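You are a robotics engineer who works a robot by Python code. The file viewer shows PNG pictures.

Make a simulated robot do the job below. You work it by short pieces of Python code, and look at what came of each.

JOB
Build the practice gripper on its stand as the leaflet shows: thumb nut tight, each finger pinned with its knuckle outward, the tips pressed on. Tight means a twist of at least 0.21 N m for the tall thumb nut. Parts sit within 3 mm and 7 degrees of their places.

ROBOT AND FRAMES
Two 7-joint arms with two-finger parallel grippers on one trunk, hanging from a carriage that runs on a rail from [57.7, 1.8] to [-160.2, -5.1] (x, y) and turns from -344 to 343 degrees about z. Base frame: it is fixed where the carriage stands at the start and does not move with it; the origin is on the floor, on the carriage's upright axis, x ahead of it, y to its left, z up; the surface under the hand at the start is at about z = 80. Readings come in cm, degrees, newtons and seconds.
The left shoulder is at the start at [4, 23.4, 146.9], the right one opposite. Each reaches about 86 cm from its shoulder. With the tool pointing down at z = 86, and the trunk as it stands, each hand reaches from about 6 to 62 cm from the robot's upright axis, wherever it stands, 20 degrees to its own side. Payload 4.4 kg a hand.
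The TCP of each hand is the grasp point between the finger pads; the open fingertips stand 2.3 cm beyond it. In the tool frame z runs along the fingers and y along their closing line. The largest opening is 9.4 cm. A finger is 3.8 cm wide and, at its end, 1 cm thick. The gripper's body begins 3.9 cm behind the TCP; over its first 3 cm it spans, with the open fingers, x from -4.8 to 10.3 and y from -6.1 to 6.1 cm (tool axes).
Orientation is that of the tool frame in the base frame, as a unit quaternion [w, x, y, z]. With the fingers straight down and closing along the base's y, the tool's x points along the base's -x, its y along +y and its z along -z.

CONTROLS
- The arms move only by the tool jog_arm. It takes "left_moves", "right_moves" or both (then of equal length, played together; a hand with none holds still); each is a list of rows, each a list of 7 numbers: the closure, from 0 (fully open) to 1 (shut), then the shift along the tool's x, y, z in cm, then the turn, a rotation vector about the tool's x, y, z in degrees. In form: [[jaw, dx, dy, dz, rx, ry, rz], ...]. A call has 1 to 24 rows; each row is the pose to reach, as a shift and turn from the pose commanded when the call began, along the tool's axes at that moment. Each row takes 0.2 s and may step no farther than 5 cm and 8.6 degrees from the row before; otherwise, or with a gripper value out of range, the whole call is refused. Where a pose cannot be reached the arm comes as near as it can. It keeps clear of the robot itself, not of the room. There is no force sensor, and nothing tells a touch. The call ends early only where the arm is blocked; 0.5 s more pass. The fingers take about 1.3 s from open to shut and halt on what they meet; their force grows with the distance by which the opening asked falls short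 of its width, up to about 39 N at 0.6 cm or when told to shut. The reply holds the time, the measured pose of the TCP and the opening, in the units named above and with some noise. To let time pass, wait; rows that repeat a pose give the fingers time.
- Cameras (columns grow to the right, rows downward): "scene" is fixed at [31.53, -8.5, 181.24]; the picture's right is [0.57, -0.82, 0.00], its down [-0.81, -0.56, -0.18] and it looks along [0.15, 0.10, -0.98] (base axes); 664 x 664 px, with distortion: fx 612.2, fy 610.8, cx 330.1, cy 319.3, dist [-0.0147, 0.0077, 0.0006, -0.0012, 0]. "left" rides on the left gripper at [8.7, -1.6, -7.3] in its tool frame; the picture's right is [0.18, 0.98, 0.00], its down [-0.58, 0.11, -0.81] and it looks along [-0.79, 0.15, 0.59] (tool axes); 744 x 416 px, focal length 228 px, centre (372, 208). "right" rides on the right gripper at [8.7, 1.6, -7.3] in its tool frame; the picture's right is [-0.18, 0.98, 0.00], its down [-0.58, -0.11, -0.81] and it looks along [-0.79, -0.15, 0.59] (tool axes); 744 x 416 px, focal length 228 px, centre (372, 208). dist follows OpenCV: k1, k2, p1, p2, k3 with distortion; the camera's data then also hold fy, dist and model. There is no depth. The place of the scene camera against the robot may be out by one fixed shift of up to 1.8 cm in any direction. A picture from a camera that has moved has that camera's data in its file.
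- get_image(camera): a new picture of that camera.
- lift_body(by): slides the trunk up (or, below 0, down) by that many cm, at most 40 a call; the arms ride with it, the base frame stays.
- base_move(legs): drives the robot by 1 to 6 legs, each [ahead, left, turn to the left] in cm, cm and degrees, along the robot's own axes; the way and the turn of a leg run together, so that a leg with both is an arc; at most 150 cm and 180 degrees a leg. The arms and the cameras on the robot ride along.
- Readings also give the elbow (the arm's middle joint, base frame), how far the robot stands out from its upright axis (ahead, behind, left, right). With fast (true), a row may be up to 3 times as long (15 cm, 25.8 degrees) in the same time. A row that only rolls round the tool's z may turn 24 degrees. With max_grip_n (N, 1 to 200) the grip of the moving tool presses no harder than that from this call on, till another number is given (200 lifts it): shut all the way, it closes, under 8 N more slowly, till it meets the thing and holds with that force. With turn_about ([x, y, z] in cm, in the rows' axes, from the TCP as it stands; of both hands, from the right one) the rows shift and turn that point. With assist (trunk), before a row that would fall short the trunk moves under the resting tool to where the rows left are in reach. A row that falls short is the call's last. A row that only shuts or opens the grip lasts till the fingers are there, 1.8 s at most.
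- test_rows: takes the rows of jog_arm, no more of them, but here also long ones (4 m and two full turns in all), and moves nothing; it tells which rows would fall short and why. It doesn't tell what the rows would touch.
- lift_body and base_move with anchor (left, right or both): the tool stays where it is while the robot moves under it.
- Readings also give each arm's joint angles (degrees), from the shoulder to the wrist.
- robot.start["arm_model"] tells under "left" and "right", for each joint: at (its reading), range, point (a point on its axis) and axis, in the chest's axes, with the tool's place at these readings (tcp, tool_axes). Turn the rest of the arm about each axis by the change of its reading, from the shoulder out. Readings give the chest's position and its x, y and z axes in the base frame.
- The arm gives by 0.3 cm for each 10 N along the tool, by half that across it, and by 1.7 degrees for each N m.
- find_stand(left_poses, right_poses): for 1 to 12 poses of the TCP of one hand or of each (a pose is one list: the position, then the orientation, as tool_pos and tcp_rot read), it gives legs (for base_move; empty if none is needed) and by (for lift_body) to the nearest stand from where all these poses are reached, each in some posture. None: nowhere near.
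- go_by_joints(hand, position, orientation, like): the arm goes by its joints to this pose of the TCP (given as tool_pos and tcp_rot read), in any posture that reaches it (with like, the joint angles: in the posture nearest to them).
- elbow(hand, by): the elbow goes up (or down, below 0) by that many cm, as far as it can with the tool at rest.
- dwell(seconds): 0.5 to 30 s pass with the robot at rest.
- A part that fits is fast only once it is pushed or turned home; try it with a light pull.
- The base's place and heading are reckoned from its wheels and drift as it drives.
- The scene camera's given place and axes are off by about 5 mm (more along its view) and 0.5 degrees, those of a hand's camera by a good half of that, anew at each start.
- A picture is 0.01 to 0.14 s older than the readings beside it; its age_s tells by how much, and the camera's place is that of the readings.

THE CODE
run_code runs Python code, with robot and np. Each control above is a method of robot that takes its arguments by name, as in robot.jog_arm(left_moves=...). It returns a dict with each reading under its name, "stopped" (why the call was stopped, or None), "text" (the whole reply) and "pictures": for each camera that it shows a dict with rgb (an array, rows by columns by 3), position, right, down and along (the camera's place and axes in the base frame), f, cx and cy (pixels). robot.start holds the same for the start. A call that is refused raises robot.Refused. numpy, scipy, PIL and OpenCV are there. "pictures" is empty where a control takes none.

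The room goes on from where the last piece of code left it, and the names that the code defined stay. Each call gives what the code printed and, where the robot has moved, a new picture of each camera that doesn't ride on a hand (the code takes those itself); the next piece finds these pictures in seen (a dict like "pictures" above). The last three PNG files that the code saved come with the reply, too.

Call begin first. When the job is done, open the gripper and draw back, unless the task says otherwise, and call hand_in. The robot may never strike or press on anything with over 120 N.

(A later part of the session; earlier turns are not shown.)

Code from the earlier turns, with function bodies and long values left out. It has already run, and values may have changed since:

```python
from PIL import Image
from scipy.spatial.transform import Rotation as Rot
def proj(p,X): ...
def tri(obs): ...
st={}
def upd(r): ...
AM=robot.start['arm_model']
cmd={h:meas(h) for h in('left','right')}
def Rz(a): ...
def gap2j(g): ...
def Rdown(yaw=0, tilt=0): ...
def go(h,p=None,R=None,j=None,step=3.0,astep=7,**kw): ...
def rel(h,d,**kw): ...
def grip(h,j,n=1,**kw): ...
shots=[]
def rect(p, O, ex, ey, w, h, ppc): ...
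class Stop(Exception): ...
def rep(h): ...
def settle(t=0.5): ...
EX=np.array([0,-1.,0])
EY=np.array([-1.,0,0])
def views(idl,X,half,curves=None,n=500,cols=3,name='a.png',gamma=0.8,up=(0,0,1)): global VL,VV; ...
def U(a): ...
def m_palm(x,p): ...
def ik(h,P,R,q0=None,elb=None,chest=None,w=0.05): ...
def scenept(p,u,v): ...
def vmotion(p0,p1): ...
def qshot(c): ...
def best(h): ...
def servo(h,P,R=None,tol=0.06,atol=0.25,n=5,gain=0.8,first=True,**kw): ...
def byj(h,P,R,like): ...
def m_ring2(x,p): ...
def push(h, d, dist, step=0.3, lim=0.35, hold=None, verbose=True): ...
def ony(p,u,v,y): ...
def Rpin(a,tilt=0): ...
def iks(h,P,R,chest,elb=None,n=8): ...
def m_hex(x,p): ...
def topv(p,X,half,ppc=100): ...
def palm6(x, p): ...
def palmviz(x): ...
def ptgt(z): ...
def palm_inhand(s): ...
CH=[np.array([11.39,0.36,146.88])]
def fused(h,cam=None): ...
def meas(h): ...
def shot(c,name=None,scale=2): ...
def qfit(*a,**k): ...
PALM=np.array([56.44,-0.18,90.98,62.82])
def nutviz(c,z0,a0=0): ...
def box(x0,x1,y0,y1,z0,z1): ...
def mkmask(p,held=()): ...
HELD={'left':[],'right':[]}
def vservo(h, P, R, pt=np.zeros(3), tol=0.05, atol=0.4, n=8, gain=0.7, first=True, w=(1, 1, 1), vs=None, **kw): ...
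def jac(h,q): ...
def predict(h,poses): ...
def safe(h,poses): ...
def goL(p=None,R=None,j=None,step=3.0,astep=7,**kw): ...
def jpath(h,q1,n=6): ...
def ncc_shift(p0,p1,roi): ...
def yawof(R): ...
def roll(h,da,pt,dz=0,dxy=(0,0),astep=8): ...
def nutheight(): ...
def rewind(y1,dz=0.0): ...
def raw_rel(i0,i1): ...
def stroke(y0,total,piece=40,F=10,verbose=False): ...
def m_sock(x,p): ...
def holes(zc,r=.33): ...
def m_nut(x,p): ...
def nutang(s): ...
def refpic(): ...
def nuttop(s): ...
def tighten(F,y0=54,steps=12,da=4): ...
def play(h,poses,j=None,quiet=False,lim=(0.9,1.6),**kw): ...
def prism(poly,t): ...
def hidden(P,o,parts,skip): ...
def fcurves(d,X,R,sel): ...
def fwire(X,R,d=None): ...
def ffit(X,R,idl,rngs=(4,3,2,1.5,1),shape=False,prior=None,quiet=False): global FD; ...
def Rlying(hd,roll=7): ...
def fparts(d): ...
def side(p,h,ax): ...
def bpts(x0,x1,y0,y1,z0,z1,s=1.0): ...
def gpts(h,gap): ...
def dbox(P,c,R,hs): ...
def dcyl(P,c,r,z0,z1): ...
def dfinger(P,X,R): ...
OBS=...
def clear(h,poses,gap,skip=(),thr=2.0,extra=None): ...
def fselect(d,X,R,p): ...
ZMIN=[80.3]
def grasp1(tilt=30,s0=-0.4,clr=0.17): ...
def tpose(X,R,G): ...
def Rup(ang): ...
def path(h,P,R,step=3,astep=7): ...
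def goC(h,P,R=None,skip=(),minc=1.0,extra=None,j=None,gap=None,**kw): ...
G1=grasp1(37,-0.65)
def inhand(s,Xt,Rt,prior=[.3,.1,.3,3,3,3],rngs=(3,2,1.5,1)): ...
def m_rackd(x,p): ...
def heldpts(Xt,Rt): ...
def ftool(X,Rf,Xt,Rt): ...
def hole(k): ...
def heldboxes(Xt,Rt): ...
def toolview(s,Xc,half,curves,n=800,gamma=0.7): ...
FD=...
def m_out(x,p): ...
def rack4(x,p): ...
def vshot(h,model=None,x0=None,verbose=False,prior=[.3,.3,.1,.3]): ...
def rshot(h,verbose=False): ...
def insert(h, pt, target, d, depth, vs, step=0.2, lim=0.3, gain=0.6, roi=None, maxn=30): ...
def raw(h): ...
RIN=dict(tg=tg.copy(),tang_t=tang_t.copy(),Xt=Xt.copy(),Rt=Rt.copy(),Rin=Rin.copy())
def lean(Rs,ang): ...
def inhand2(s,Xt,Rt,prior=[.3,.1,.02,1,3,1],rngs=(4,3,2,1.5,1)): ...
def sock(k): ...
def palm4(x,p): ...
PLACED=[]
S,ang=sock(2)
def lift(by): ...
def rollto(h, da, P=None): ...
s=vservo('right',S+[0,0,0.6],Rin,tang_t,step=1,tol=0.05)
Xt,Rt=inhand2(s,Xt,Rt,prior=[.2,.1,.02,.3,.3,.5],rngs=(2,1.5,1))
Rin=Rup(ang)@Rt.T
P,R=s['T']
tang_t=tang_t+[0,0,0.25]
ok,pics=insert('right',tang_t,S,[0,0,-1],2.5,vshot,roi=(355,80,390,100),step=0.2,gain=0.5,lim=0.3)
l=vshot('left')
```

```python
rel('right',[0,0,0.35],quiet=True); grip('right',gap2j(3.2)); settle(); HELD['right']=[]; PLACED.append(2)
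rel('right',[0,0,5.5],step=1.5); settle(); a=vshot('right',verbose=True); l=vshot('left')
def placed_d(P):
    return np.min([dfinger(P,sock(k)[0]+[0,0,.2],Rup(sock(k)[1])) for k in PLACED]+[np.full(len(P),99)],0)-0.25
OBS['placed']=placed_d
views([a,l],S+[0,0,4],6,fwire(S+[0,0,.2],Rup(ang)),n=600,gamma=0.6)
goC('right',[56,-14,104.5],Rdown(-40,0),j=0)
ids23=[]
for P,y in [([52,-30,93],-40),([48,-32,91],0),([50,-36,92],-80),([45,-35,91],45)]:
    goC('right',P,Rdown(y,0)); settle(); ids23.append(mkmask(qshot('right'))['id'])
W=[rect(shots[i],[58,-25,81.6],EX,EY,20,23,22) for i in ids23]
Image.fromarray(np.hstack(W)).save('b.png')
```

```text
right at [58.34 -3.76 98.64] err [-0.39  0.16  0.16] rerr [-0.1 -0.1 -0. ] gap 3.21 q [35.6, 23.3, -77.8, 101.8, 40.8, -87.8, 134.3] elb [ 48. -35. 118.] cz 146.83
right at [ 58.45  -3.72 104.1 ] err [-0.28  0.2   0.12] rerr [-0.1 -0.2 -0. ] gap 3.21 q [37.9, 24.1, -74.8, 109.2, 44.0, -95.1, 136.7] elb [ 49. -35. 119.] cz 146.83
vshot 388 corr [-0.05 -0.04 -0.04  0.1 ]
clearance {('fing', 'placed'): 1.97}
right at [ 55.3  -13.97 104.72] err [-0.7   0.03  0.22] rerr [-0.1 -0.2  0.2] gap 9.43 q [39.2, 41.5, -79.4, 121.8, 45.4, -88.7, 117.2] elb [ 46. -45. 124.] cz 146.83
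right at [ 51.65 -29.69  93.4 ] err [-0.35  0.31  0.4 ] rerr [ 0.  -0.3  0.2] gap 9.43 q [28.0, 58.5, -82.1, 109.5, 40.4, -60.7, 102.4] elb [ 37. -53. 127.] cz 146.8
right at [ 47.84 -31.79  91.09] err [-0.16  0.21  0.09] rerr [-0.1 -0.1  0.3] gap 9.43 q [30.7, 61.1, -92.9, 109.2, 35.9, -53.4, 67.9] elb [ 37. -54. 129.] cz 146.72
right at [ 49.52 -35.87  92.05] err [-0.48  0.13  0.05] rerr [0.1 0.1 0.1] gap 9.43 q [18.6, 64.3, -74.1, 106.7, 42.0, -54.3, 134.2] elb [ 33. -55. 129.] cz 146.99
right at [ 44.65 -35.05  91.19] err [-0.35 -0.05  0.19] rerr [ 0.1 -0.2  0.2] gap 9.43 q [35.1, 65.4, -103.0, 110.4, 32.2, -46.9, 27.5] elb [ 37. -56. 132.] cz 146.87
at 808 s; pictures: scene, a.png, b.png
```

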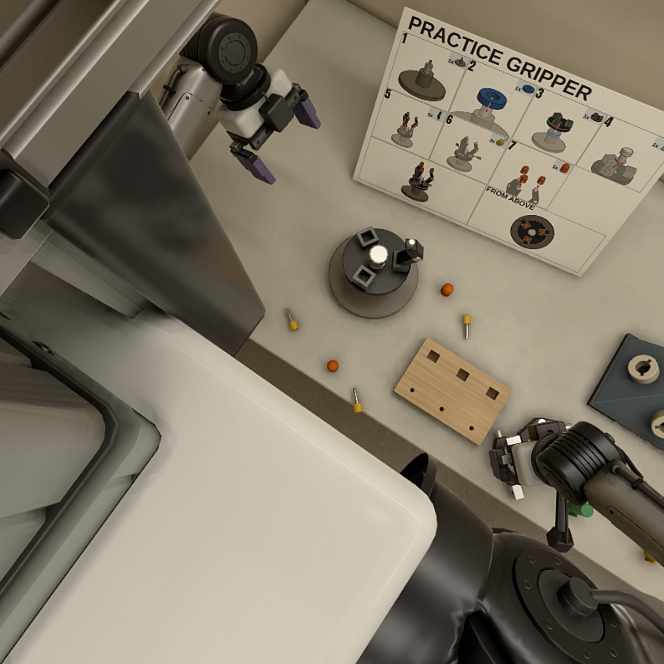

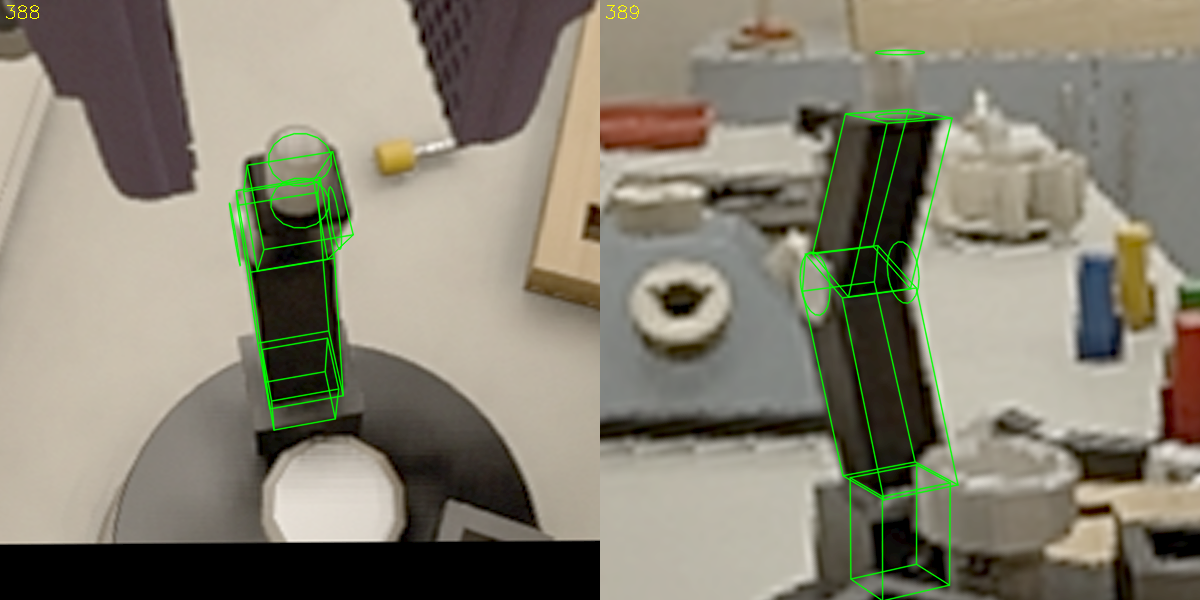

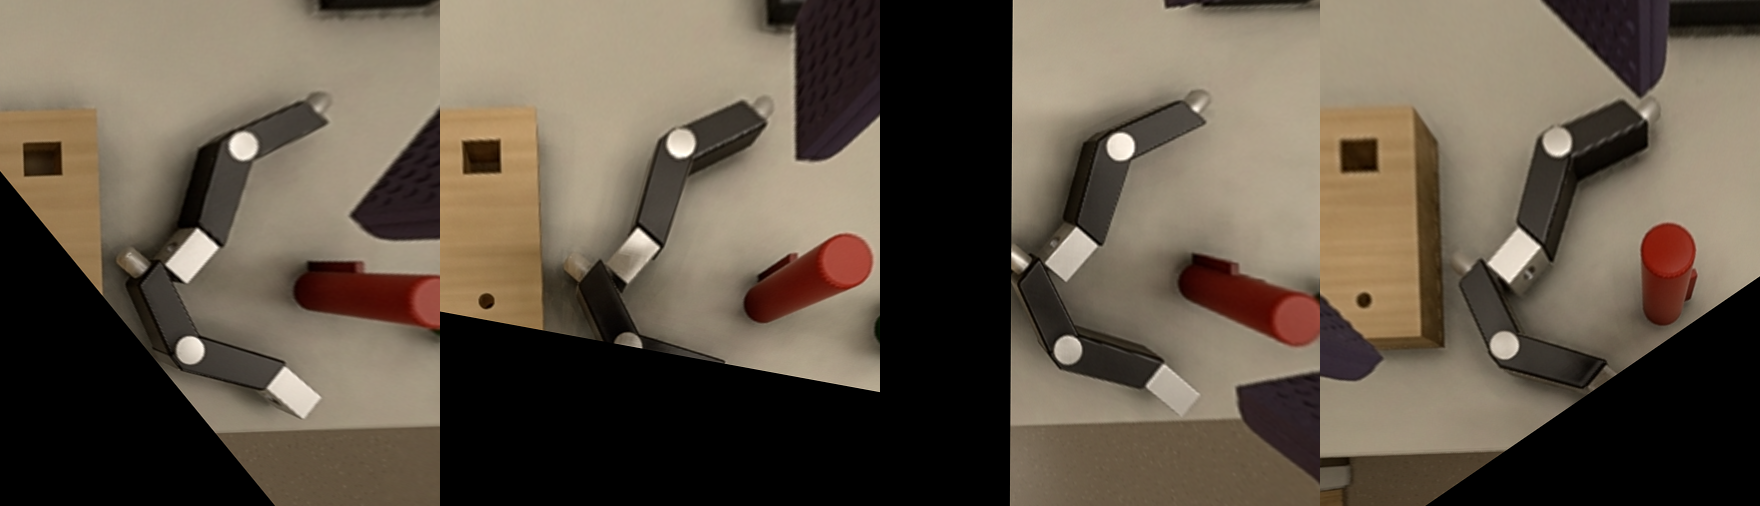

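```python
def fromrect(i,x,y): return (shots[i],*proj(shots[i],[58-y/22,-25-x/22,81.6]))
print('red top',tri([fromrect(ids23[1],846-440,260),fromrect(ids23[2],1296-880,320),fromrect(ids23[3],1668-1320,250)]))
ZMIN[0]=80.3
def lying_from(kn,sh):
    kn=np.array(kn);sh=np.array(sh); d=kn-sh; hd=np.degrees(np.arctan2(d[1],d[0]))-np.degrees(np.arctan2(FD[16],FD[15])); return np.r_[sh,80.72],Rlying(hd,0)
X2,R2=ffit(*lying_from([58-146/22,-25-241/22],[58-237/22,-25-209/22]),ids23,rngs=(5,3,2,1.5,1),prior=[9,9,.03,.1,.1,9])
X3,R3=ffit(*lying_from([58-350/22,-25-188/22],[58-378/22,-25-276/22]),ids23,rngs=(5,3,2,1.5,1),prior=[9,9,.03,.1,.1,9])
def hd(R): return Rot.from_matrix(R).as_euler('ZYX',degrees=True).round(1)
print(X2.round(2),hd(R2),X3.round(2),hd(R3))
views(ids23,[46.5,-35,80.7],8.5,fwire(X2,R2)+fwire(X3,R3),n=450,cols=4,gamma=0.6,up=(1,0,0))
OBS['f3']=lambda P:dfinger(P,X3,R3)
Pg,Rg=tpose(X2,R2,G1); print(Pg.round(2),clear('right',[(Pg,Rg)],3.2,thr=4),ik('right',Pg,Rg))
Pg,Rg=tpose(X3,R3,G1); print(Pg.round(2),clear('right',[(Pg,Rg)],2.6,thr=4,skip=('f3',)),ik('right',Pg,Rg))
```

```text
red top (array([ 44.70601802, -40.61070618,  85.20269664]), [0.024, 0.047, 0.025])
fit [ 0.003  0.001 -0.003  0.034 -0.032  0.003] n 282 med 0.28
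fit [ 0.002  0.003 -0.002  0.074  0.038  0.011] n 227 med 0.27
[ 47.27 -34.51  80.74] [-41.1  -0.9   1. ] [ 40.93 -37.53  80.78] [50.  -0.3  0.6]
[ 52.48 -38.74  83.02] {('fing', 'table'): 0.2, ('body', 'pyramid'): 0.49, ('fing', 'pyramid'): 0.92, ('body', 'pegs'): 2.49, ('fing', 'pegs'): 3.14, ('body', 'table'): 3.45} (array([ 18.3,  48.7, -65.5,  59.2, 109.2, -57.1,  46.6]), 0.0, array([ 36.1, -49. , 121.8]))
[ 45.06 -32.21  82.99] {('fing', 'rack'): -0.34, ('fing', 'table'): 0.2, ('body', 'rack'): 1.43, ('fing', 'pegs'): 3.36, ('body', 'table'): 3.4, ('body', 'pegs'): 3.68} (array([ 33.6,  41.5, -98.8,  78.8,  66. , -74.2,  24.5]), 0.0, array([ 42.7, -45.2, 121.5]))
at 808 s; pictures: a.png
```

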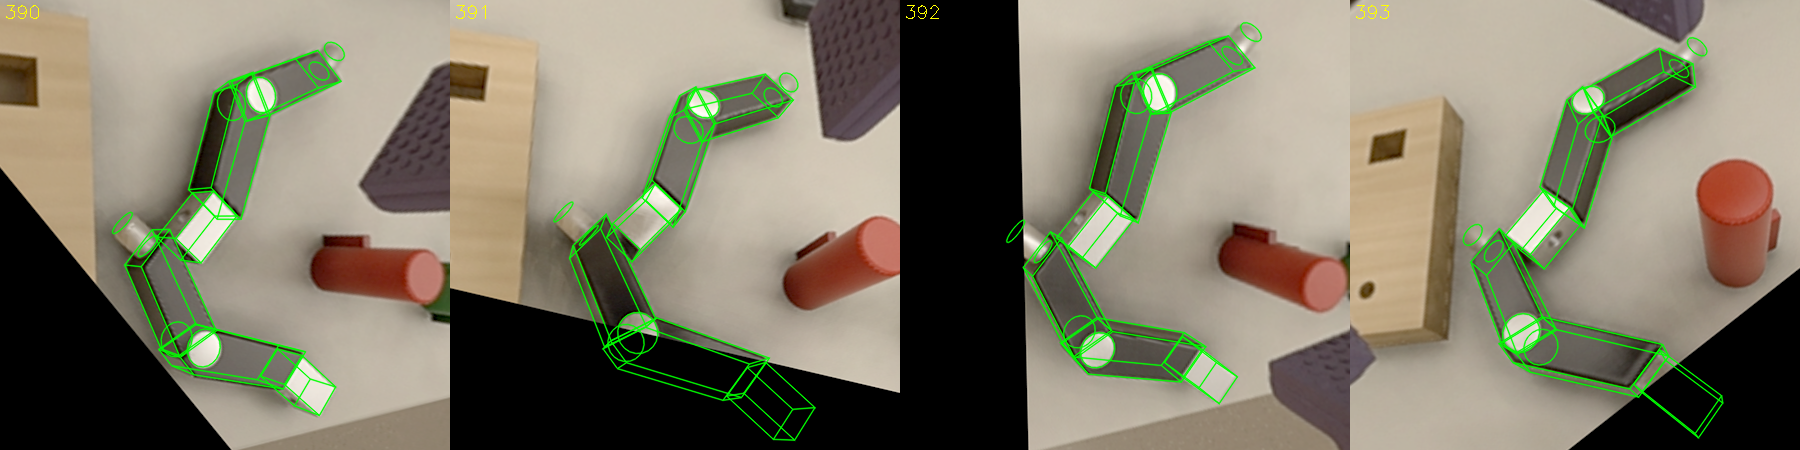

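```python
OBS['pegs']=lambda P:np.min([dcyl(P,c,1.7,79.8,85.4) for c in((44.7,-40.6),(42.7,-47),(47.6,-54.5),(44.6,-61))],0)
def resync(h): cmd[h]=best(h)
LA=25.0
G0=(U(LA)*1.85+[0,0,82.4-80.73],Rdown(LA,0))
XL,RL=np.array([57.5,-31,80.73]),Rlying(65,0)
Pg,Rg=tpose(XL,RL,G1); print('later grip',Pg.round(1),clear('right',[(Pg,Rg)],3.4,thr=4),ik('right',Pg,Rg))
def relay(X,R,skip):
    R=Rlying(hd(R)[0],0); X=np.r_[X[:2],80.73]; Pg,Rg=tpose(X,R,G0); print('grip',Pg.round(2),clear('right',[(Pg,Rg)],3.0,skip=skip))
    resync('right'); goC('right',Pg+[0,0,6],Rg,j=gap2j(3.0),skip=skip); resync('right')
    goC('right',Pg+[0,0,3],Rg,skip=skip,minc=0.5); settle(); s=mkmask(qshot('right'))
    Xn,Rn=ffit(X,R,[s['id']],rngs=(3,2,1.5,1),prior=[9,9,.01,.03,.03,9]); print((Xn-X).round(2),hd(Rn))
    Pg,Rg=tpose(np.r_[Xn[:2],80.73],Rlying(hd(Rn)[0],0),G0)
    servo('right',Pg+[0,0,.7],Rg,tol=0.1,step=1.2,n=2); servo('right',Pg,Rg,tol=0.12,step=1.2,n=1)
    grip('right',1.0,max_grip_n=8); settle(); grip('right',1.0,n=2,max_grip_n=25); settle(); b=mkmask(qshot('right'))
    rel('right',[0,0,1.5],step=0.5,quiet=True); rel('right',[0,0,6],step=2); settle(); c=mkmask(shot('right','right'))
    return b,c
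ZMIN[0]=80.3
b,c=relay(X2,R2,())
```

```text
later grip [ 60.1 -24.8  82.9] {('fing', 'table'): 0.14, ('body', 'table'): 3.33, ('fing', 'rack'): 3.55} (array([ 40.5,  20.5, -94.1,  52.1,  62.7, -83.8,   3.9]), 0.0, array([ 49.8, -32.8, 119.2]))
grip [ 49.05 -35.03  82.4 ] {('fing', 'table'): 0.25, ('body', 'pegs'): 0.3, ('fing', 'f3'): 0.83, ('fing', 'pegs'): 1.87}
clearance {('fing', 'pegs'): 0.65}
Traceback (most recent call last):
  File "code94", line 19, in <module>
    b,c=relay(X2,R2,())
        ~~~~~^^^^^^^^^^
  File "code94", line 10, in relay
    resync('right'); goC('right',Pg+[0,0,6],Rg,j=gap2j(3.0),skip=skip); resync('right')
                     ~~~^^^^^^^^^^^^^^^^^^^^^^^^^^^^^^^^^^^^^^^^^^^^^^
  File "code73", line 10, in goC
    if c and min(c.values())<minc: raise Stop()
                                   ^^^^^^^^^^^^
Stop
at 808 s; pictures: none, as the robot has not moved
```

```python
import inspect, time
s=shot('scene','scene',1); r=shot('right','right'); l=shot('left','left')
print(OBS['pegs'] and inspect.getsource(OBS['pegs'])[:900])
```

```text
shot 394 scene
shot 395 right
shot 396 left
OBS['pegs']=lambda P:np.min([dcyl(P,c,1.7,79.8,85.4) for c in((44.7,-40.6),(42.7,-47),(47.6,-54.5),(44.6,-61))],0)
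at 808 s; pictures: scene.png, right.png, left.png
```

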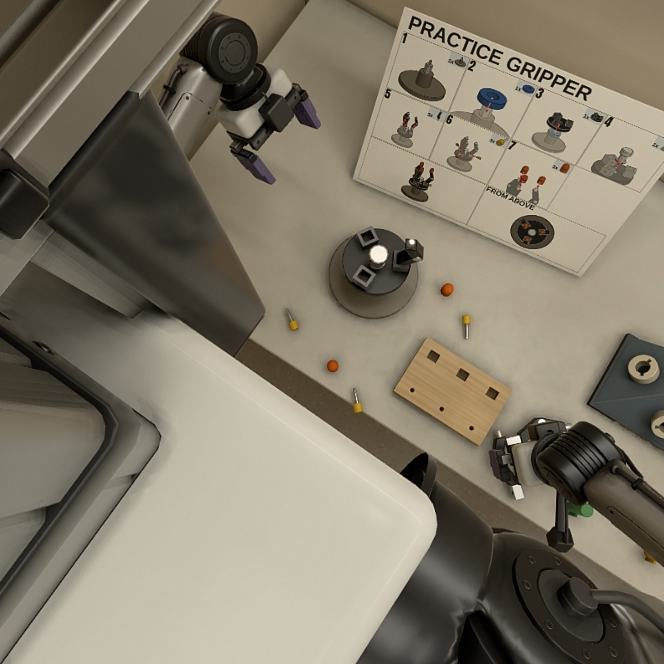

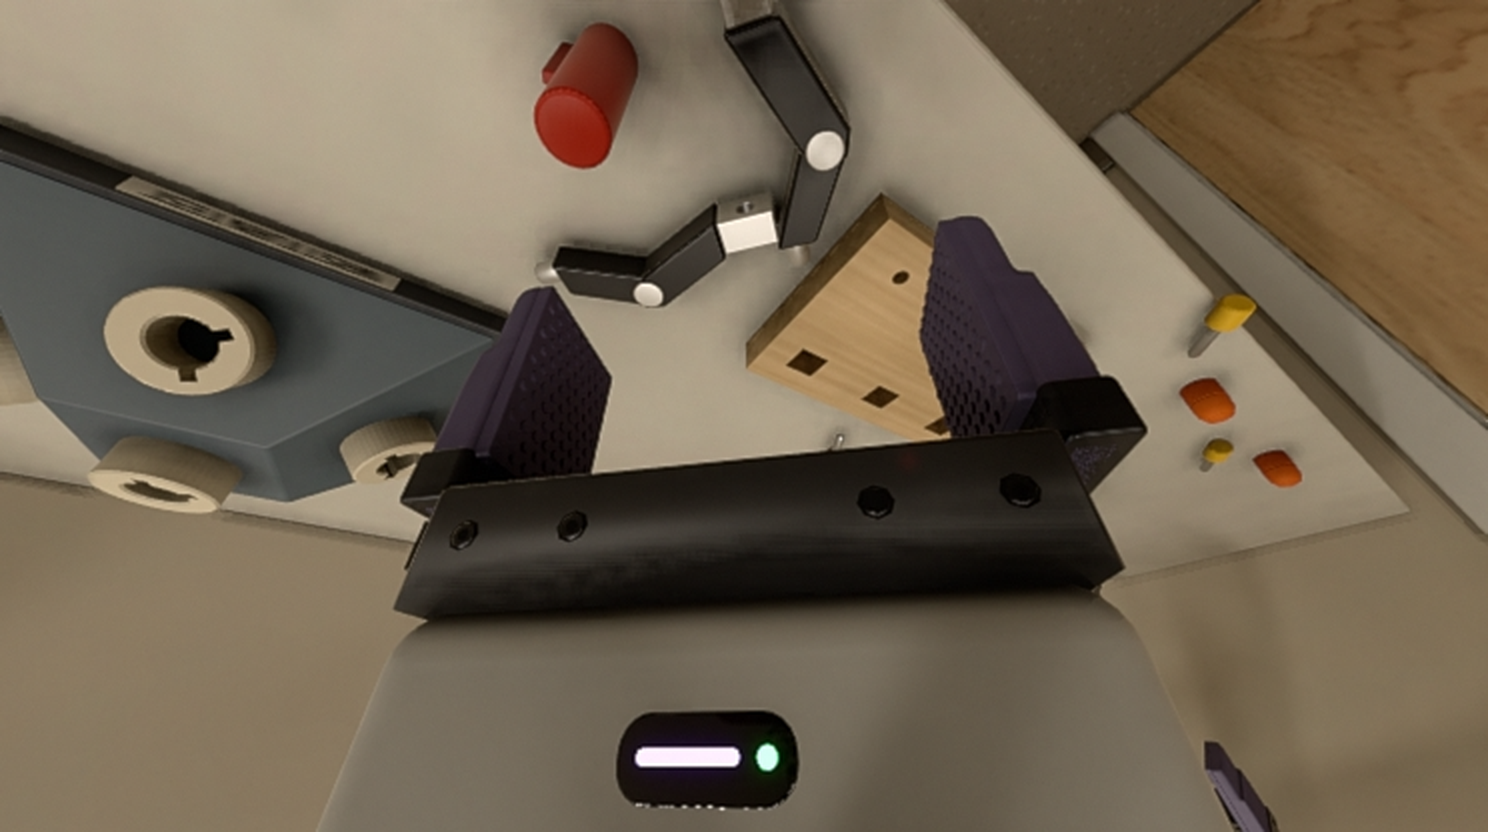

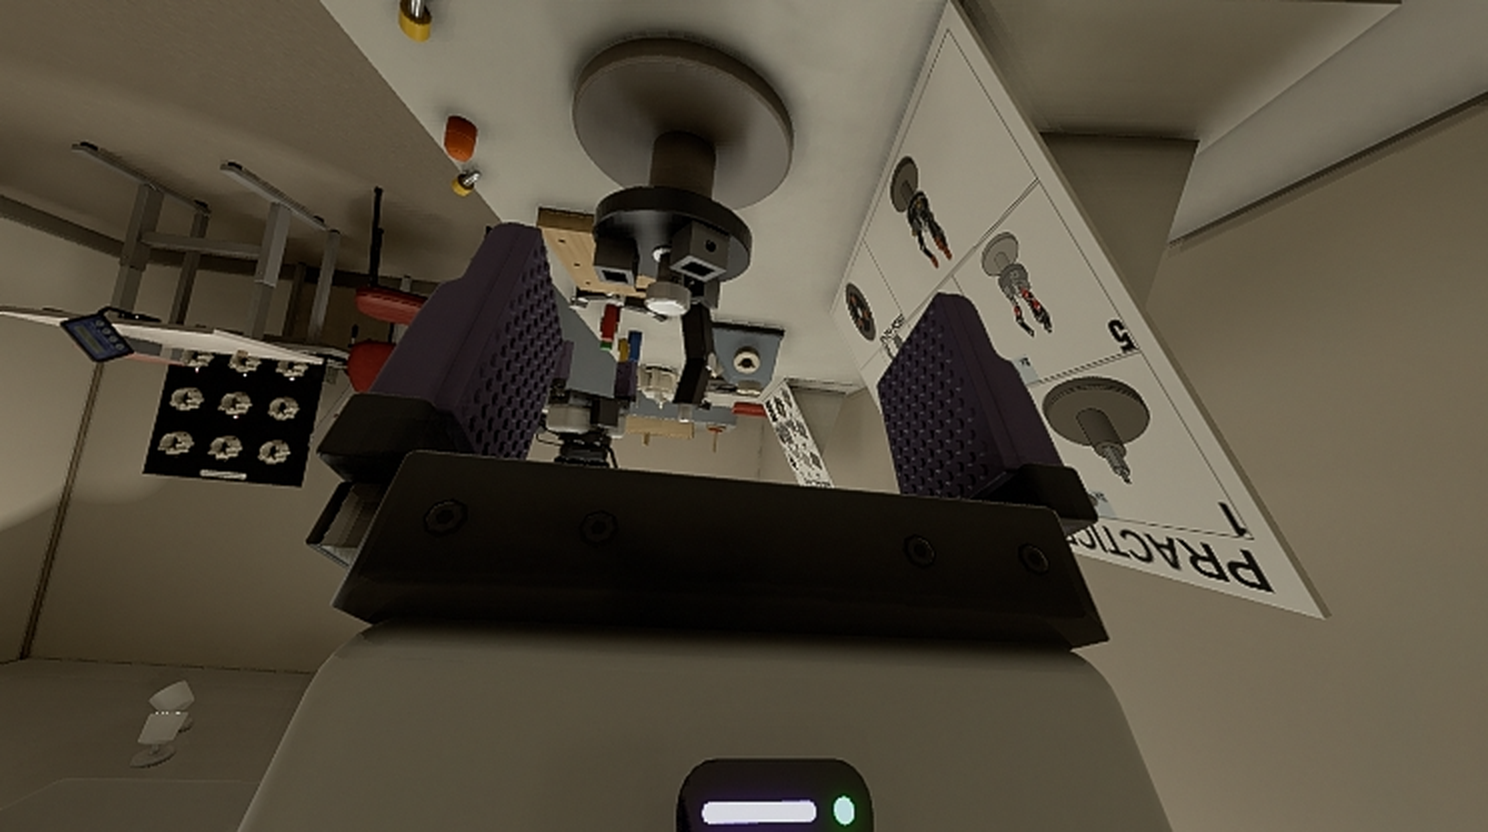

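```python
G0h=(G0[0]+np.array([0,0,0.35]),G0[1])
R=Rlying(hd(R2)[0],0); X=np.r_[X2[:2],80.73]; Pg,Rg=tpose(X,R,G0h); print('grip',Pg.round(2),yawof(Rg),clear('right',[(Pg,Rg)],3.0))
resync('right'); goC('right',cmd['right'][0]+[1,0,4.5],j=gap2j(3.0),minc=1.0)
goC('right',Pg+[0,0,11],Rg); resync('right')
goC('right',Pg+[0,0,3.5],Rg,minc=0.5); settle(); s=mkmask(shot('right','right'))
Xn,Rn=ffit(X,R,[s['id']],rngs=(3,2,1.5,1),prior=[9,9,.01,.03,.03,9]); print((Xn-X).round(2),hd(Rn))
views([s['id']],X+R@[3,1,0],7,fwire(Xn,Rn),n=700,name='a.png',up=(1,0,0))
```

```text
grip [ 49.05 -35.03  82.75] -16.1 {('fing', 'table'): 0.6, ('body', 'pegs'): 0.65, ('fing', 'f3'): 0.82, ('fing', 'pegs'): 1.87}
right at [ 45.71 -35.17  95.72] err [ 0.   -0.16  0.05] rerr [-0.1 -0.1  0. ] gap 3.03 q [38.4, 70.1, -101.5, 117.6, 35.9, -51.2, 25.0] elb [ 36. -57. 135.] cz 146.87
right at [ 49.11 -34.93  93.77] err [0.06 0.09 0.02] rerr [-0.1  0.1 -0.3] gap 3.03 q [31.7, 66.2, -90.0, 111.1, 41.2, -53.1, 78.7] elb [ 36. -56. 131.] cz 146.72
clearance {('fing', 'pegs'): 1.87}
right at [ 48.99 -35.13  86.08] err [-0.06 -0.1  -0.17] rerr [ 0.2 -0.1  0.3] gap 3.03 q [28.3, 58.1, -92.1, 96.3, 39.2, -44.7, 77.1] elb [ 37. -53. 127.] cz 146.84
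shot 397 right
fit [-0.008  0.014  0.012 -0.003 -0.009 -0.153] n 66 med 0.23
[-0.07  0.06  0.03] [-41.5  -0.    0. ]
at 813 s; pictures: scene, right.png, a.png
```

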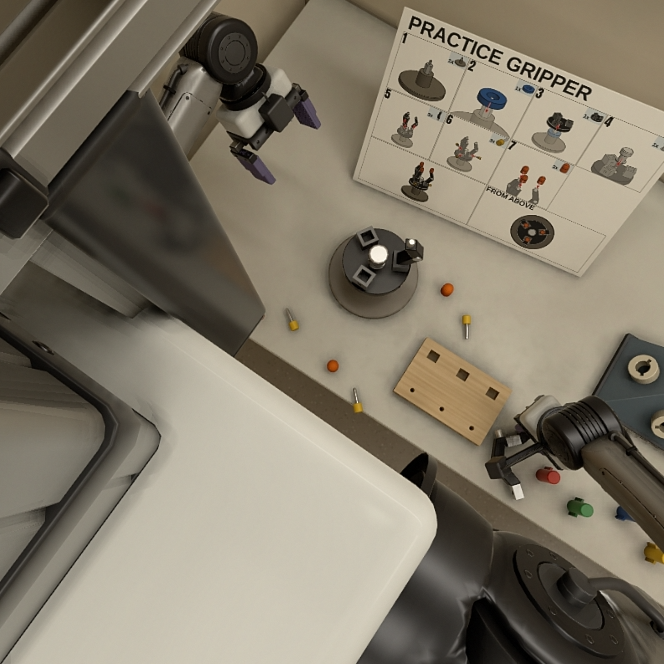

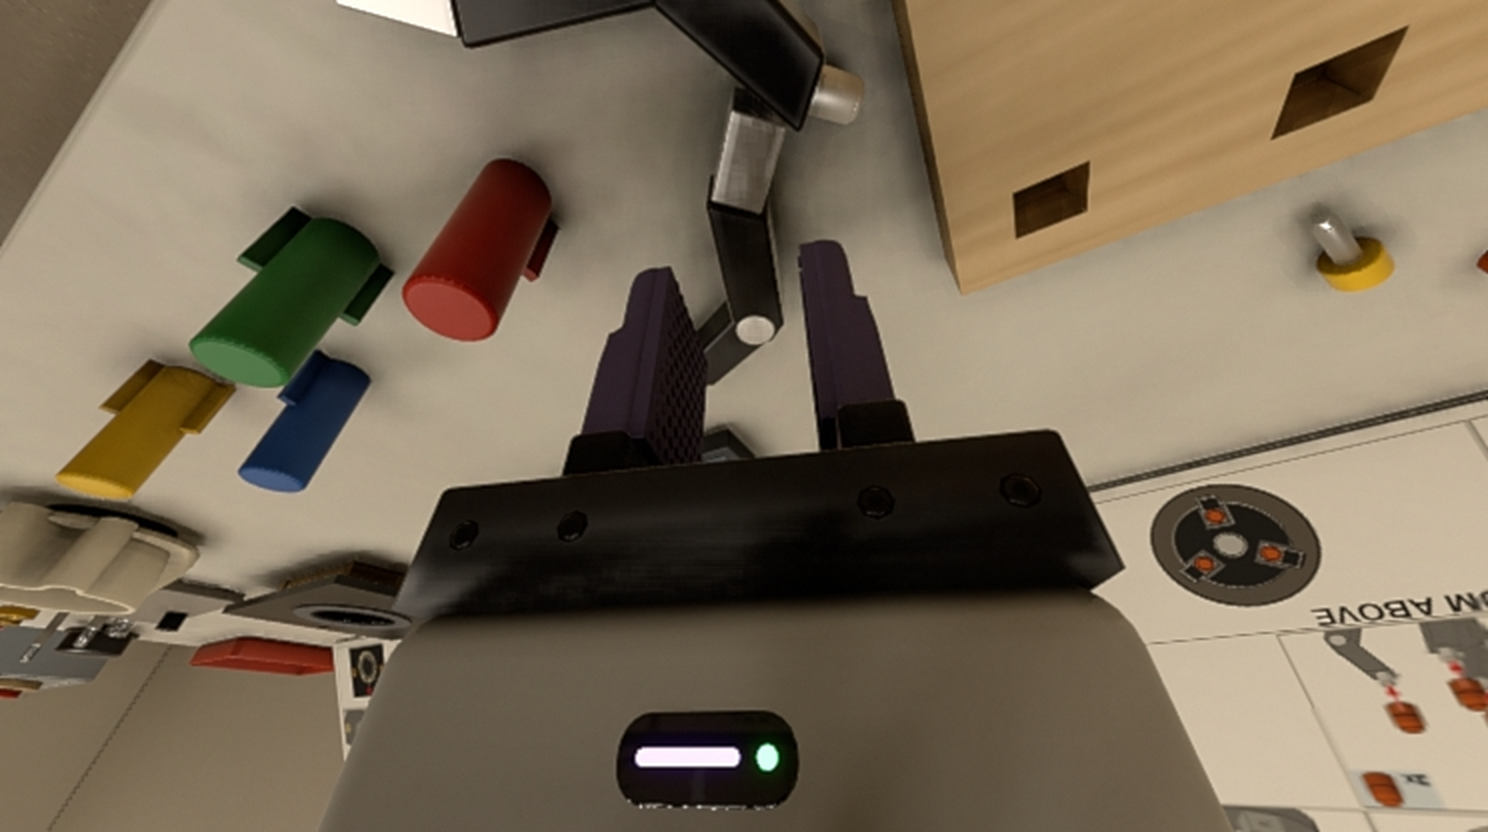

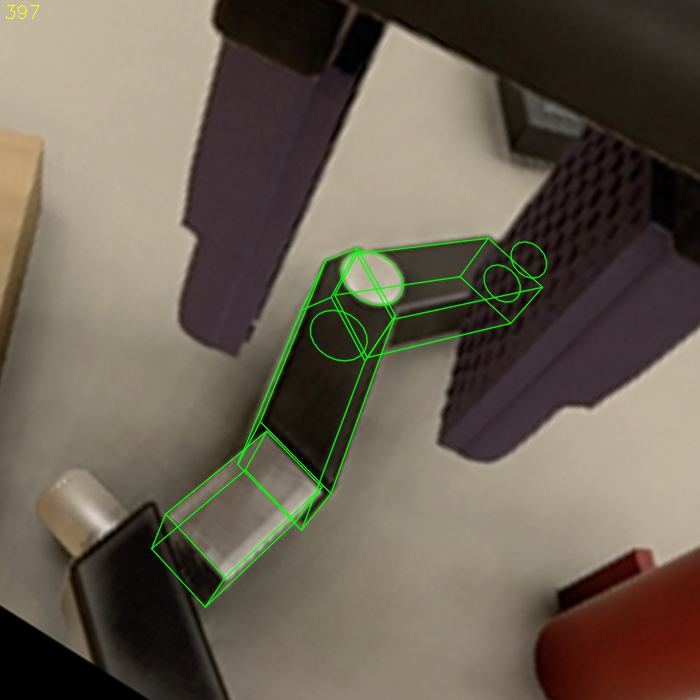

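```python
def pickflat(Xn,Rn):
    Pg,Rg=tpose(np.r_[Xn[:2],80.73],Rlying(hd(Rn)[0],0),G0h)
    servo('right',Pg+[0,0,1.2],Rg,tol=0.1,step=1.2,n=2); go('right',cmd['right'][0]-[0,0,1.2],step=0.6,quiet=True); servo('right',Pg,Rg,tol=0.12,n=1,first=False)
    grip('right',1.0,max_grip_n=8); settle(); grip('right',1.0,n=2,max_grip_n=25); settle(); b=mkmask(qshot('right'))
    rel('right',[0,0,1.5],step=0.5,quiet=True); rel('right',[0,0,6.5],step=2); settle(); c=mkmask(shot('right','right'))
    return b,c
b,c=pickflat(Xn,Rn)
Xt=G0h[1].T@(-G0h[0]); Rt=G0h[1].T
ZMIN[0]=0
Xt2,Rt2=inhand2(c,Xt,Rt,prior=[.3,.1,.3,3,3,3]); print(Xt2-Xt)
P,R=c['T']; views([c['id']],P+R@[0,0,1.5],7,fwire(P+R@Xt2,R@Rt2),n=700,name='a.png',up=(1,0,0))
```

```text
right servo 2 at [ 49.11 -34.96  83.95] res [-0.13 -0.02 -0.  ] [ 0.1 -0.2 -0.2] gap 3.03 q [27.2, 55.2, -91.9, 91.4, 39.6, -43.2, 76.5] elb [ 37. -52. 126.]
right servo 1 at [ 49.   -34.9   82.74] res [-0.03 -0.09  0.01] [ 0.1 -0.2  0.4] gap 3.03 q [26.4, 53.8, -91.7, 88.8, 39.6, -42.0, 76.5] elb [ 38. -51. 125.]
right at [ 48.98 -34.86  82.71] err [-0.06  0.06 -0.03] rerr [ 0.3 -0.1  0.2] gap 1.71 q [26.3, 53.8, -91.7, 88.8, 39.4, -41.7, 76.5] elb [ 38. -51. 125.] cz 146.84
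right at [ 48.98 -34.86  82.71] err [-0.06  0.06 -0.03] rerr [ 0.3 -0.1  0.2] gap 1.66 q [26.3, 53.8, -91.7, 88.8, 39.4, -41.7, 76.5] elb [ 38. -51. 125.] cz 146.84
right at [ 48.96 -34.99  90.8 ] err [-0.08 -0.07  0.05] rerr [ 0.3 -0.1  0.1] gap 1.66 q [30.0, 63.2, -90.7, 105.6, 40.0, -49.8, 78.9] elb [ 36. -55. 130.] cz 146.91
shot 399 right
in-hand change [-0.14 -0.04  0.01  0.58 -1.89 -0.35] med 0.11
[-0.13748962 -0.04180524  0.01028834]
at 825 s; pictures: scene, right.png, a.png
```

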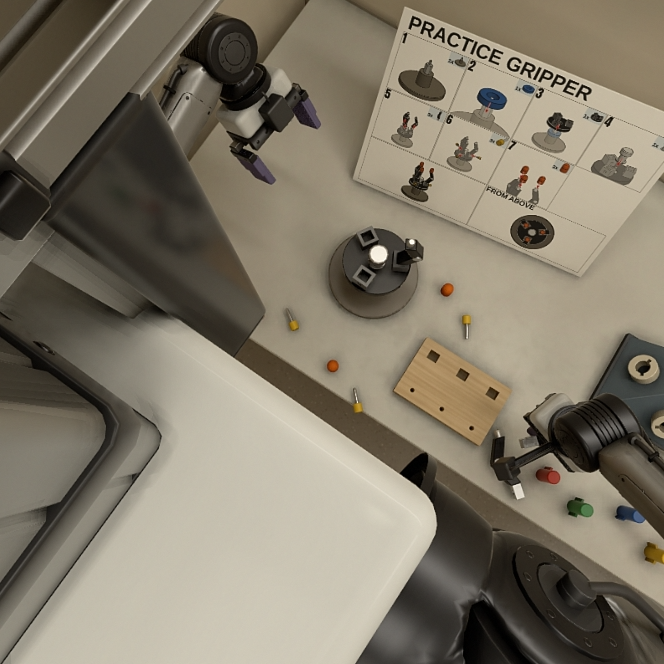

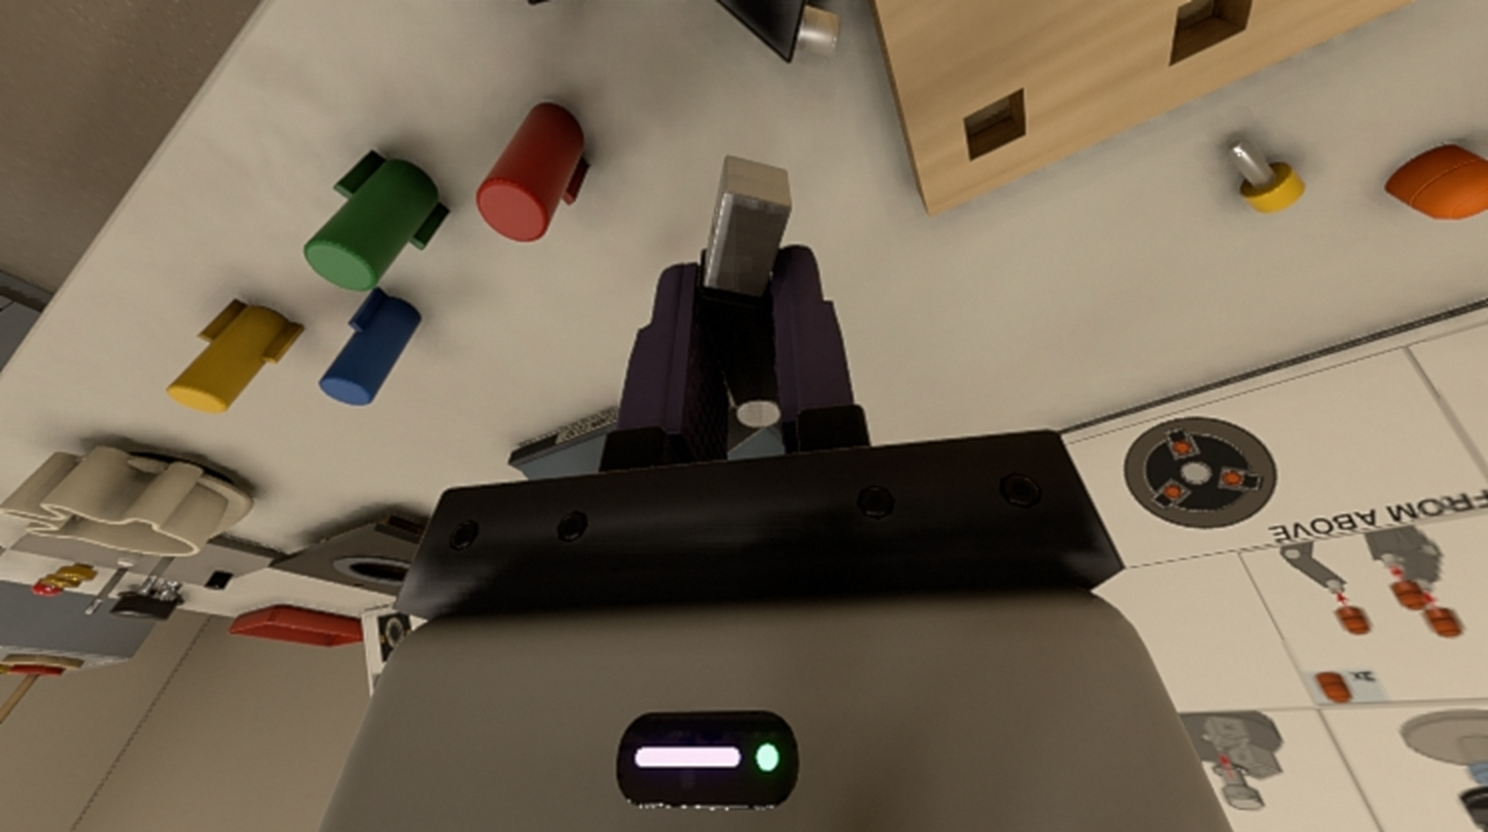

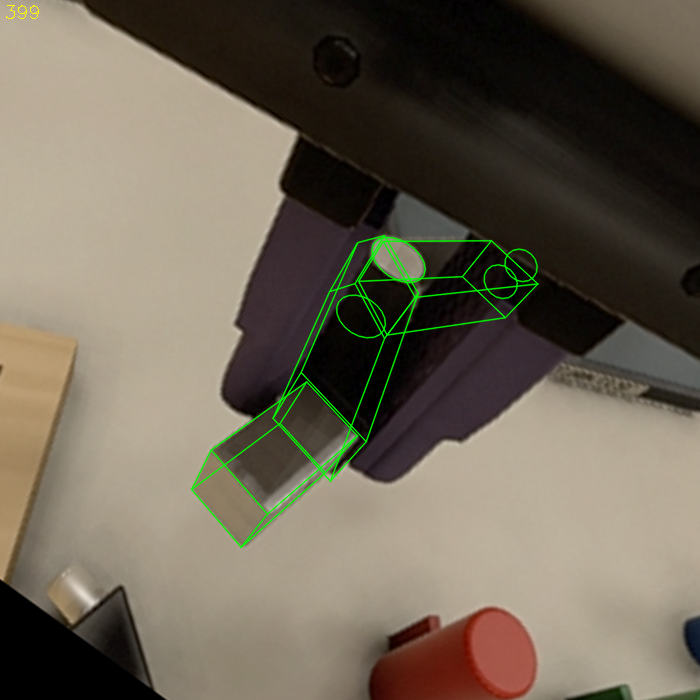

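```python
def layflat(Xt,Rt):
    Pl,Rl=tpose(XL,RL,G0h); hp=heldpts(Xt,Rt)
    print('lay',Pl.round(2),yawof(Rl),clear('right',[(Pl,Rl)],3.0,extra=hp))
    resync('right'); goC('right',cmd['right'][0]*[1,1,0]+[0,0,93],extra=hp)
    goC('right',Pl*[1,1,0]+[0,0,93],Rl,extra=hp); resync('right')
    goC('right',Pl+[0,0,1.3],Rl,extra=hp,minc=0.6); servo('right',Pl+[0,0,1.0],Rl,tol=0.12,n=1)
    go('right',cmd['right'][0]-[0,0,0.95],step=0.3); settle()
    grip('right',gap2j(2.9),n=3,max_grip_n=8); settle()
    rel('right',[0,0,6.5],step=1.5); settle(); return mkmask(shot('right','right'))
print(XL,hd(RL))
s=layflat(Xt2,Rt2); ZMIN[0]=80.3
Xn,Rn=ffit(XL,RL,[s['id']],rngs=(4,3,2,1.5,1),prior=[9,9,.01,.03,.03,9]); print((Xn-XL).round(2),hd(Rn))
views([s['id']],XL+RL@[3,1,0],7,fwire(Xn,Rn),n=700,name='a.png',up=(1,0,0))
```

```text
[ 57.5  -31.    80.73] [65.  0.  0.]
lay [ 57.5  -29.15  82.75] 90.00000000000001 {('held', 'table'): 0.02, ('fing', 'table'): 0.6, ('fing', 'rack'): 1.8}
right at [ 49.01 -35.    92.97] err [ 0.01 -0.02 -0.03] rerr [-0.   0.  -0.1] gap 1.66 q [31.0, 65.5, -90.1, 109.6, 40.7, -51.9, 79.1] elb [ 36. -55. 131.] cz 146.91
right at [ 57.62 -29.14  92.92] err [ 0.12  0.01 -0.08] rerr [-0.2  0.2  0.2] gap 1.66 q [54.1, 52.2, -110.0, 101.2, 50.9, -51.2, -22.6] elb [ 46. -51. 131.] cz 146.83
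clearance {('held', 'table'): 1.32, ('fing', 'table'): 1.9}
right at [ 57.36 -28.87  84.06] err [-0.14  0.28  0.01] rerr [ 0.2 -0.1 -0.3] gap 1.66 q [46.2, 43.5, -110.4, 83.9, 50.1, -41.4, -24.3] elb [ 47. -46. 126.] cz 146.92
right servo 1 at [ 57.46 -29.18  83.76] res [ 0.04  0.03 -0.01] [-0.1  0.2 -0.2] gap 1.66 q [46.1, 43.3, -110.6, 83.0, 50.5, -40.8, -25.3] elb [ 47. -46. 126.]
right at [ 57.47 -29.1   82.85] err [-0.09  0.12  0.09] rerr [ 0.2 -0.2  0. ] gap 1.66 q [45.3, 42.2, -110.5, 80.9, 50.9, -39.9, -25.9] elb [ 47. -45. 125.] cz 146.92
right at [ 57.43 -29.16  82.78] err [-0.13  0.06  0.02] rerr [ 0.1  0.  -0. ] gap 2.84 q [45.3, 42.1, -110.6, 80.7, 51.2, -40.0, -26.1] elb [ 47. -46. 125.] cz 146.92
right at [ 57.54 -29.25  89.15] err [-0.02 -0.03 -0.1 ] rerr [ 0.1 -0.  -0.1] gap 2.84 q [51.2, 48.8, -111.0, 94.3, 50.3, -46.7, -23.0] elb [ 47. -49. 129.] cz 146.83
shot 401 right
fit [-0.    -0.     0.002  0.007 -0.     0.001] n 68 med 0.11
[0.05 0.08 0.17] [65.9 -0.   0. ]
at 837 s; pictures: scene, right.png, a.png
```

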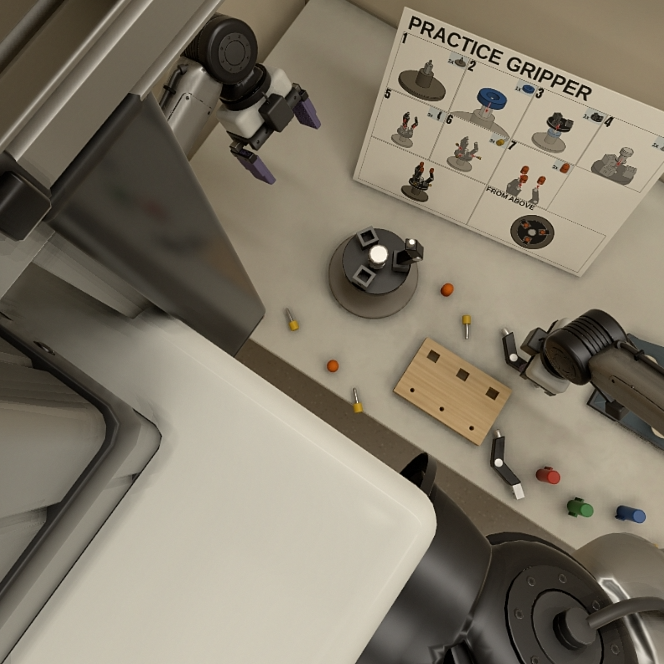

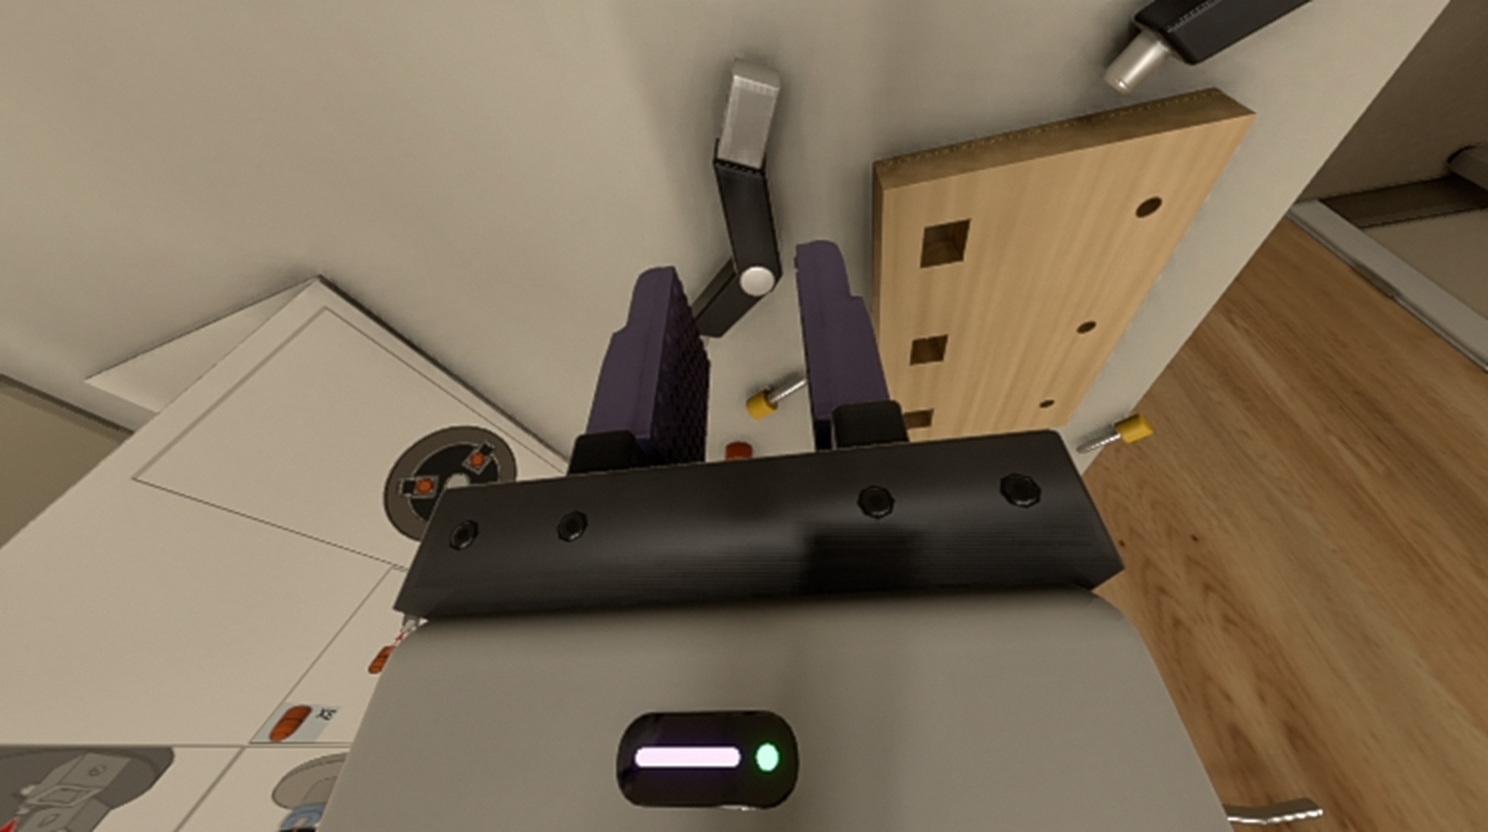

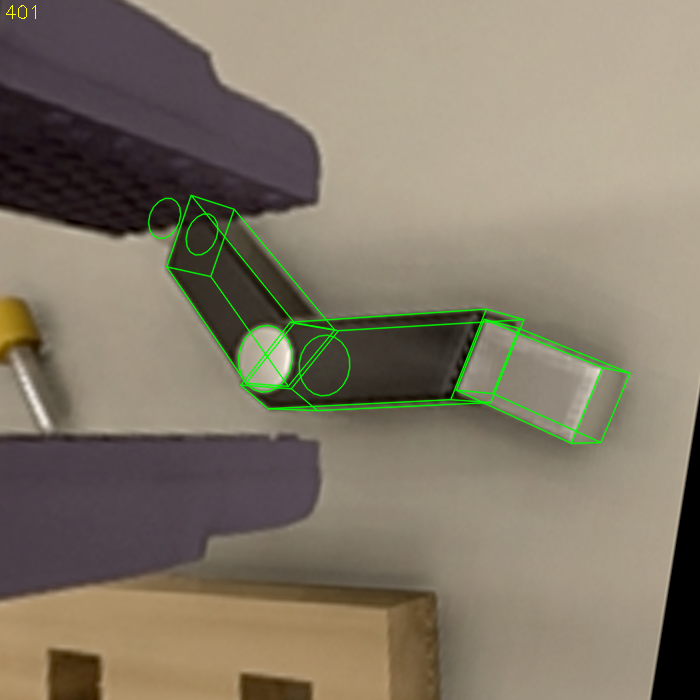

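```python
Xf,Rf=ffit(XL,Rlying(65.9,7),[s['id']],rngs=(3,2,1.5,1),prior=[9,9,.003,1,.03,9]); print(Xf.round(2),hd(Rf))
Xf[2]=80.76; Pg,Rg=tpose(Xf,Rlying(hd(Rf)[0],0),G1); print(Pg.round(2),Rg[:,2].round(2),clear('right',[(Pg,Rg)],3.4,thr=3))
print('left low',clear('left',[(cmd['left'][0]-[0,0,7],cmd['left'][1])],9.4,thr=6))
Pin=RIN['tg']-RIN['Rin']@RIN['tang_t']; print(Pin)
for dz in(0,-7):
    ch=CH[0]+[0,0,dz]; q,e,el=ik('right',Pg,Rg,chest=ch); print(dz,q,e,el); q,e,el=ik('right',Pin+[0,0,-1.7],RIN['Rin'],q,chest=ch); print(dz,q,e,el)
print([ (i,s_['q']) for i,s_ in enumerate(shots) if s_.get('cam')=='right' and 'T' in s_ and np.linalg.norm(s_['T'][0]-Pin)<0.6][:3])
print(np.array(AM['right']['range']))
```

```text
fit [ 0.     0.    -0.     0.033 -0.003 -0.016] n 77 med 0.2
[ 57.48 -30.84  80.73] [66.1  0.6  6.7]
[ 59.95 -24.57  82.93] [-0.45 -0.4  -0.8 ] {('fing', 'table'): 0.17}
left low {('cam', 'wall'): 4.44}
[ 50.18501767 -17.88551331  91.24130998]
0 [  44.4   19.6 -104.3   52.2   70.2  -79.7    5.3] 0.0 [ 51.3 -32.3 120.6]
0 [ 12.1  42.8 -60.2  82.5 108.6 -55.5 -81.7] 0.0 [ 34.1 -46.1 118.7]
-7 [  51.9   27.9 -106.8   72.1   72.7  -85.3   14.2] 0.0 [ 53.  -37.4 118.1]
-7 [ 18.   51.8 -67.1  97.5 110.7 -50.2 -72.5] 0.0 [ 35.5 -50.3 116.3]
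[(316, [21.1, 55.0, -69.9, 101.8, 112.0, -48.7, -69.7]), (318, [21.1, 54.7, -69.8, 101.4, 112.1, -49.1, -70.6]), (321, [20.8, 54.8, -69.8, 101.9, 111.8, -48.4, -70.0])]
[[ -66.  170.]
 [ -23.  147.]
 [-147.  147.]
 [   2.  144.]
 [-164.  164.]
 [-115.  115.]
 [-172.  172.]]
at 837 s; pictures: none, as the robot has not moved
```

```python
def pregrip1(Xf,Rf):
    Xf=np.r_[Xf[:2],80.76]; Pg,Rg=tpose(Xf,Rlying(hd(Rf)[0],0),G1)
    resync('right'); goC('right',cmd['right'][0]+[0,0,2],j=gap2j(3.4)); goC('right',Pg+[0,0,7],Rg); resync('right'); goC('right',Pg+[0,0,2.5],Rg); settle()
    s=mkmask(shot('right','right')); ZMIN[0]=80.3
    X,R=ffit(Xf-[0,0,.03],Rf,[s['id'],sprev],rngs=(3,2,1.5,1),prior=[9,9,.003,1,.03,9]); print((X-Xf).round(2),hd(R))
    views([s['id']],X+R@[3,1,0],7,fwire(X,R),n=700,name='a.png',up=(1,0,0)); return X,R
sprev=s['id']; Xf,Rf=pregrip1(Xf,Rf)
```

```text
right at [ 57.53 -29.31  91.23] err [-0.06 -0.08  0.11] rerr [-0.1 -0.  -0.1] gap 3.37 q [52.8, 50.9, -110.6, 98.3, 50.4, -49.0, -22.6] elb [ 46. -50. 130.] cz 146.83
right at [ 59.7  -24.45  90.04] err [-0.25  0.12  0.11] rerr [-0.1 -0.2 -0.4] gap 3.37 q [50.7, 28.7, -104.2, 73.3, 71.0, -87.0, 14.9] elb [ 53. -38. 124.] cz 146.86
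right at [ 59.89 -24.52  85.21] err [-0.06  0.05 -0.22] rerr [-0.1 -0.   0.1] gap 3.37 q [46.5, 23.2, -104.0, 60.4, 69.7, -82.6, 9.0] elb [ 52. -35. 122.] cz 146.86
shot 402 right
fit [-0.002 -0.002  0.    -0.001 -0.003 -0.013] n 138 med 0.29
[-0.04 -0.05 -0.03] [66.1  0.2  6.9]
at 842 s; pictures: scene, right.png, a.png
```

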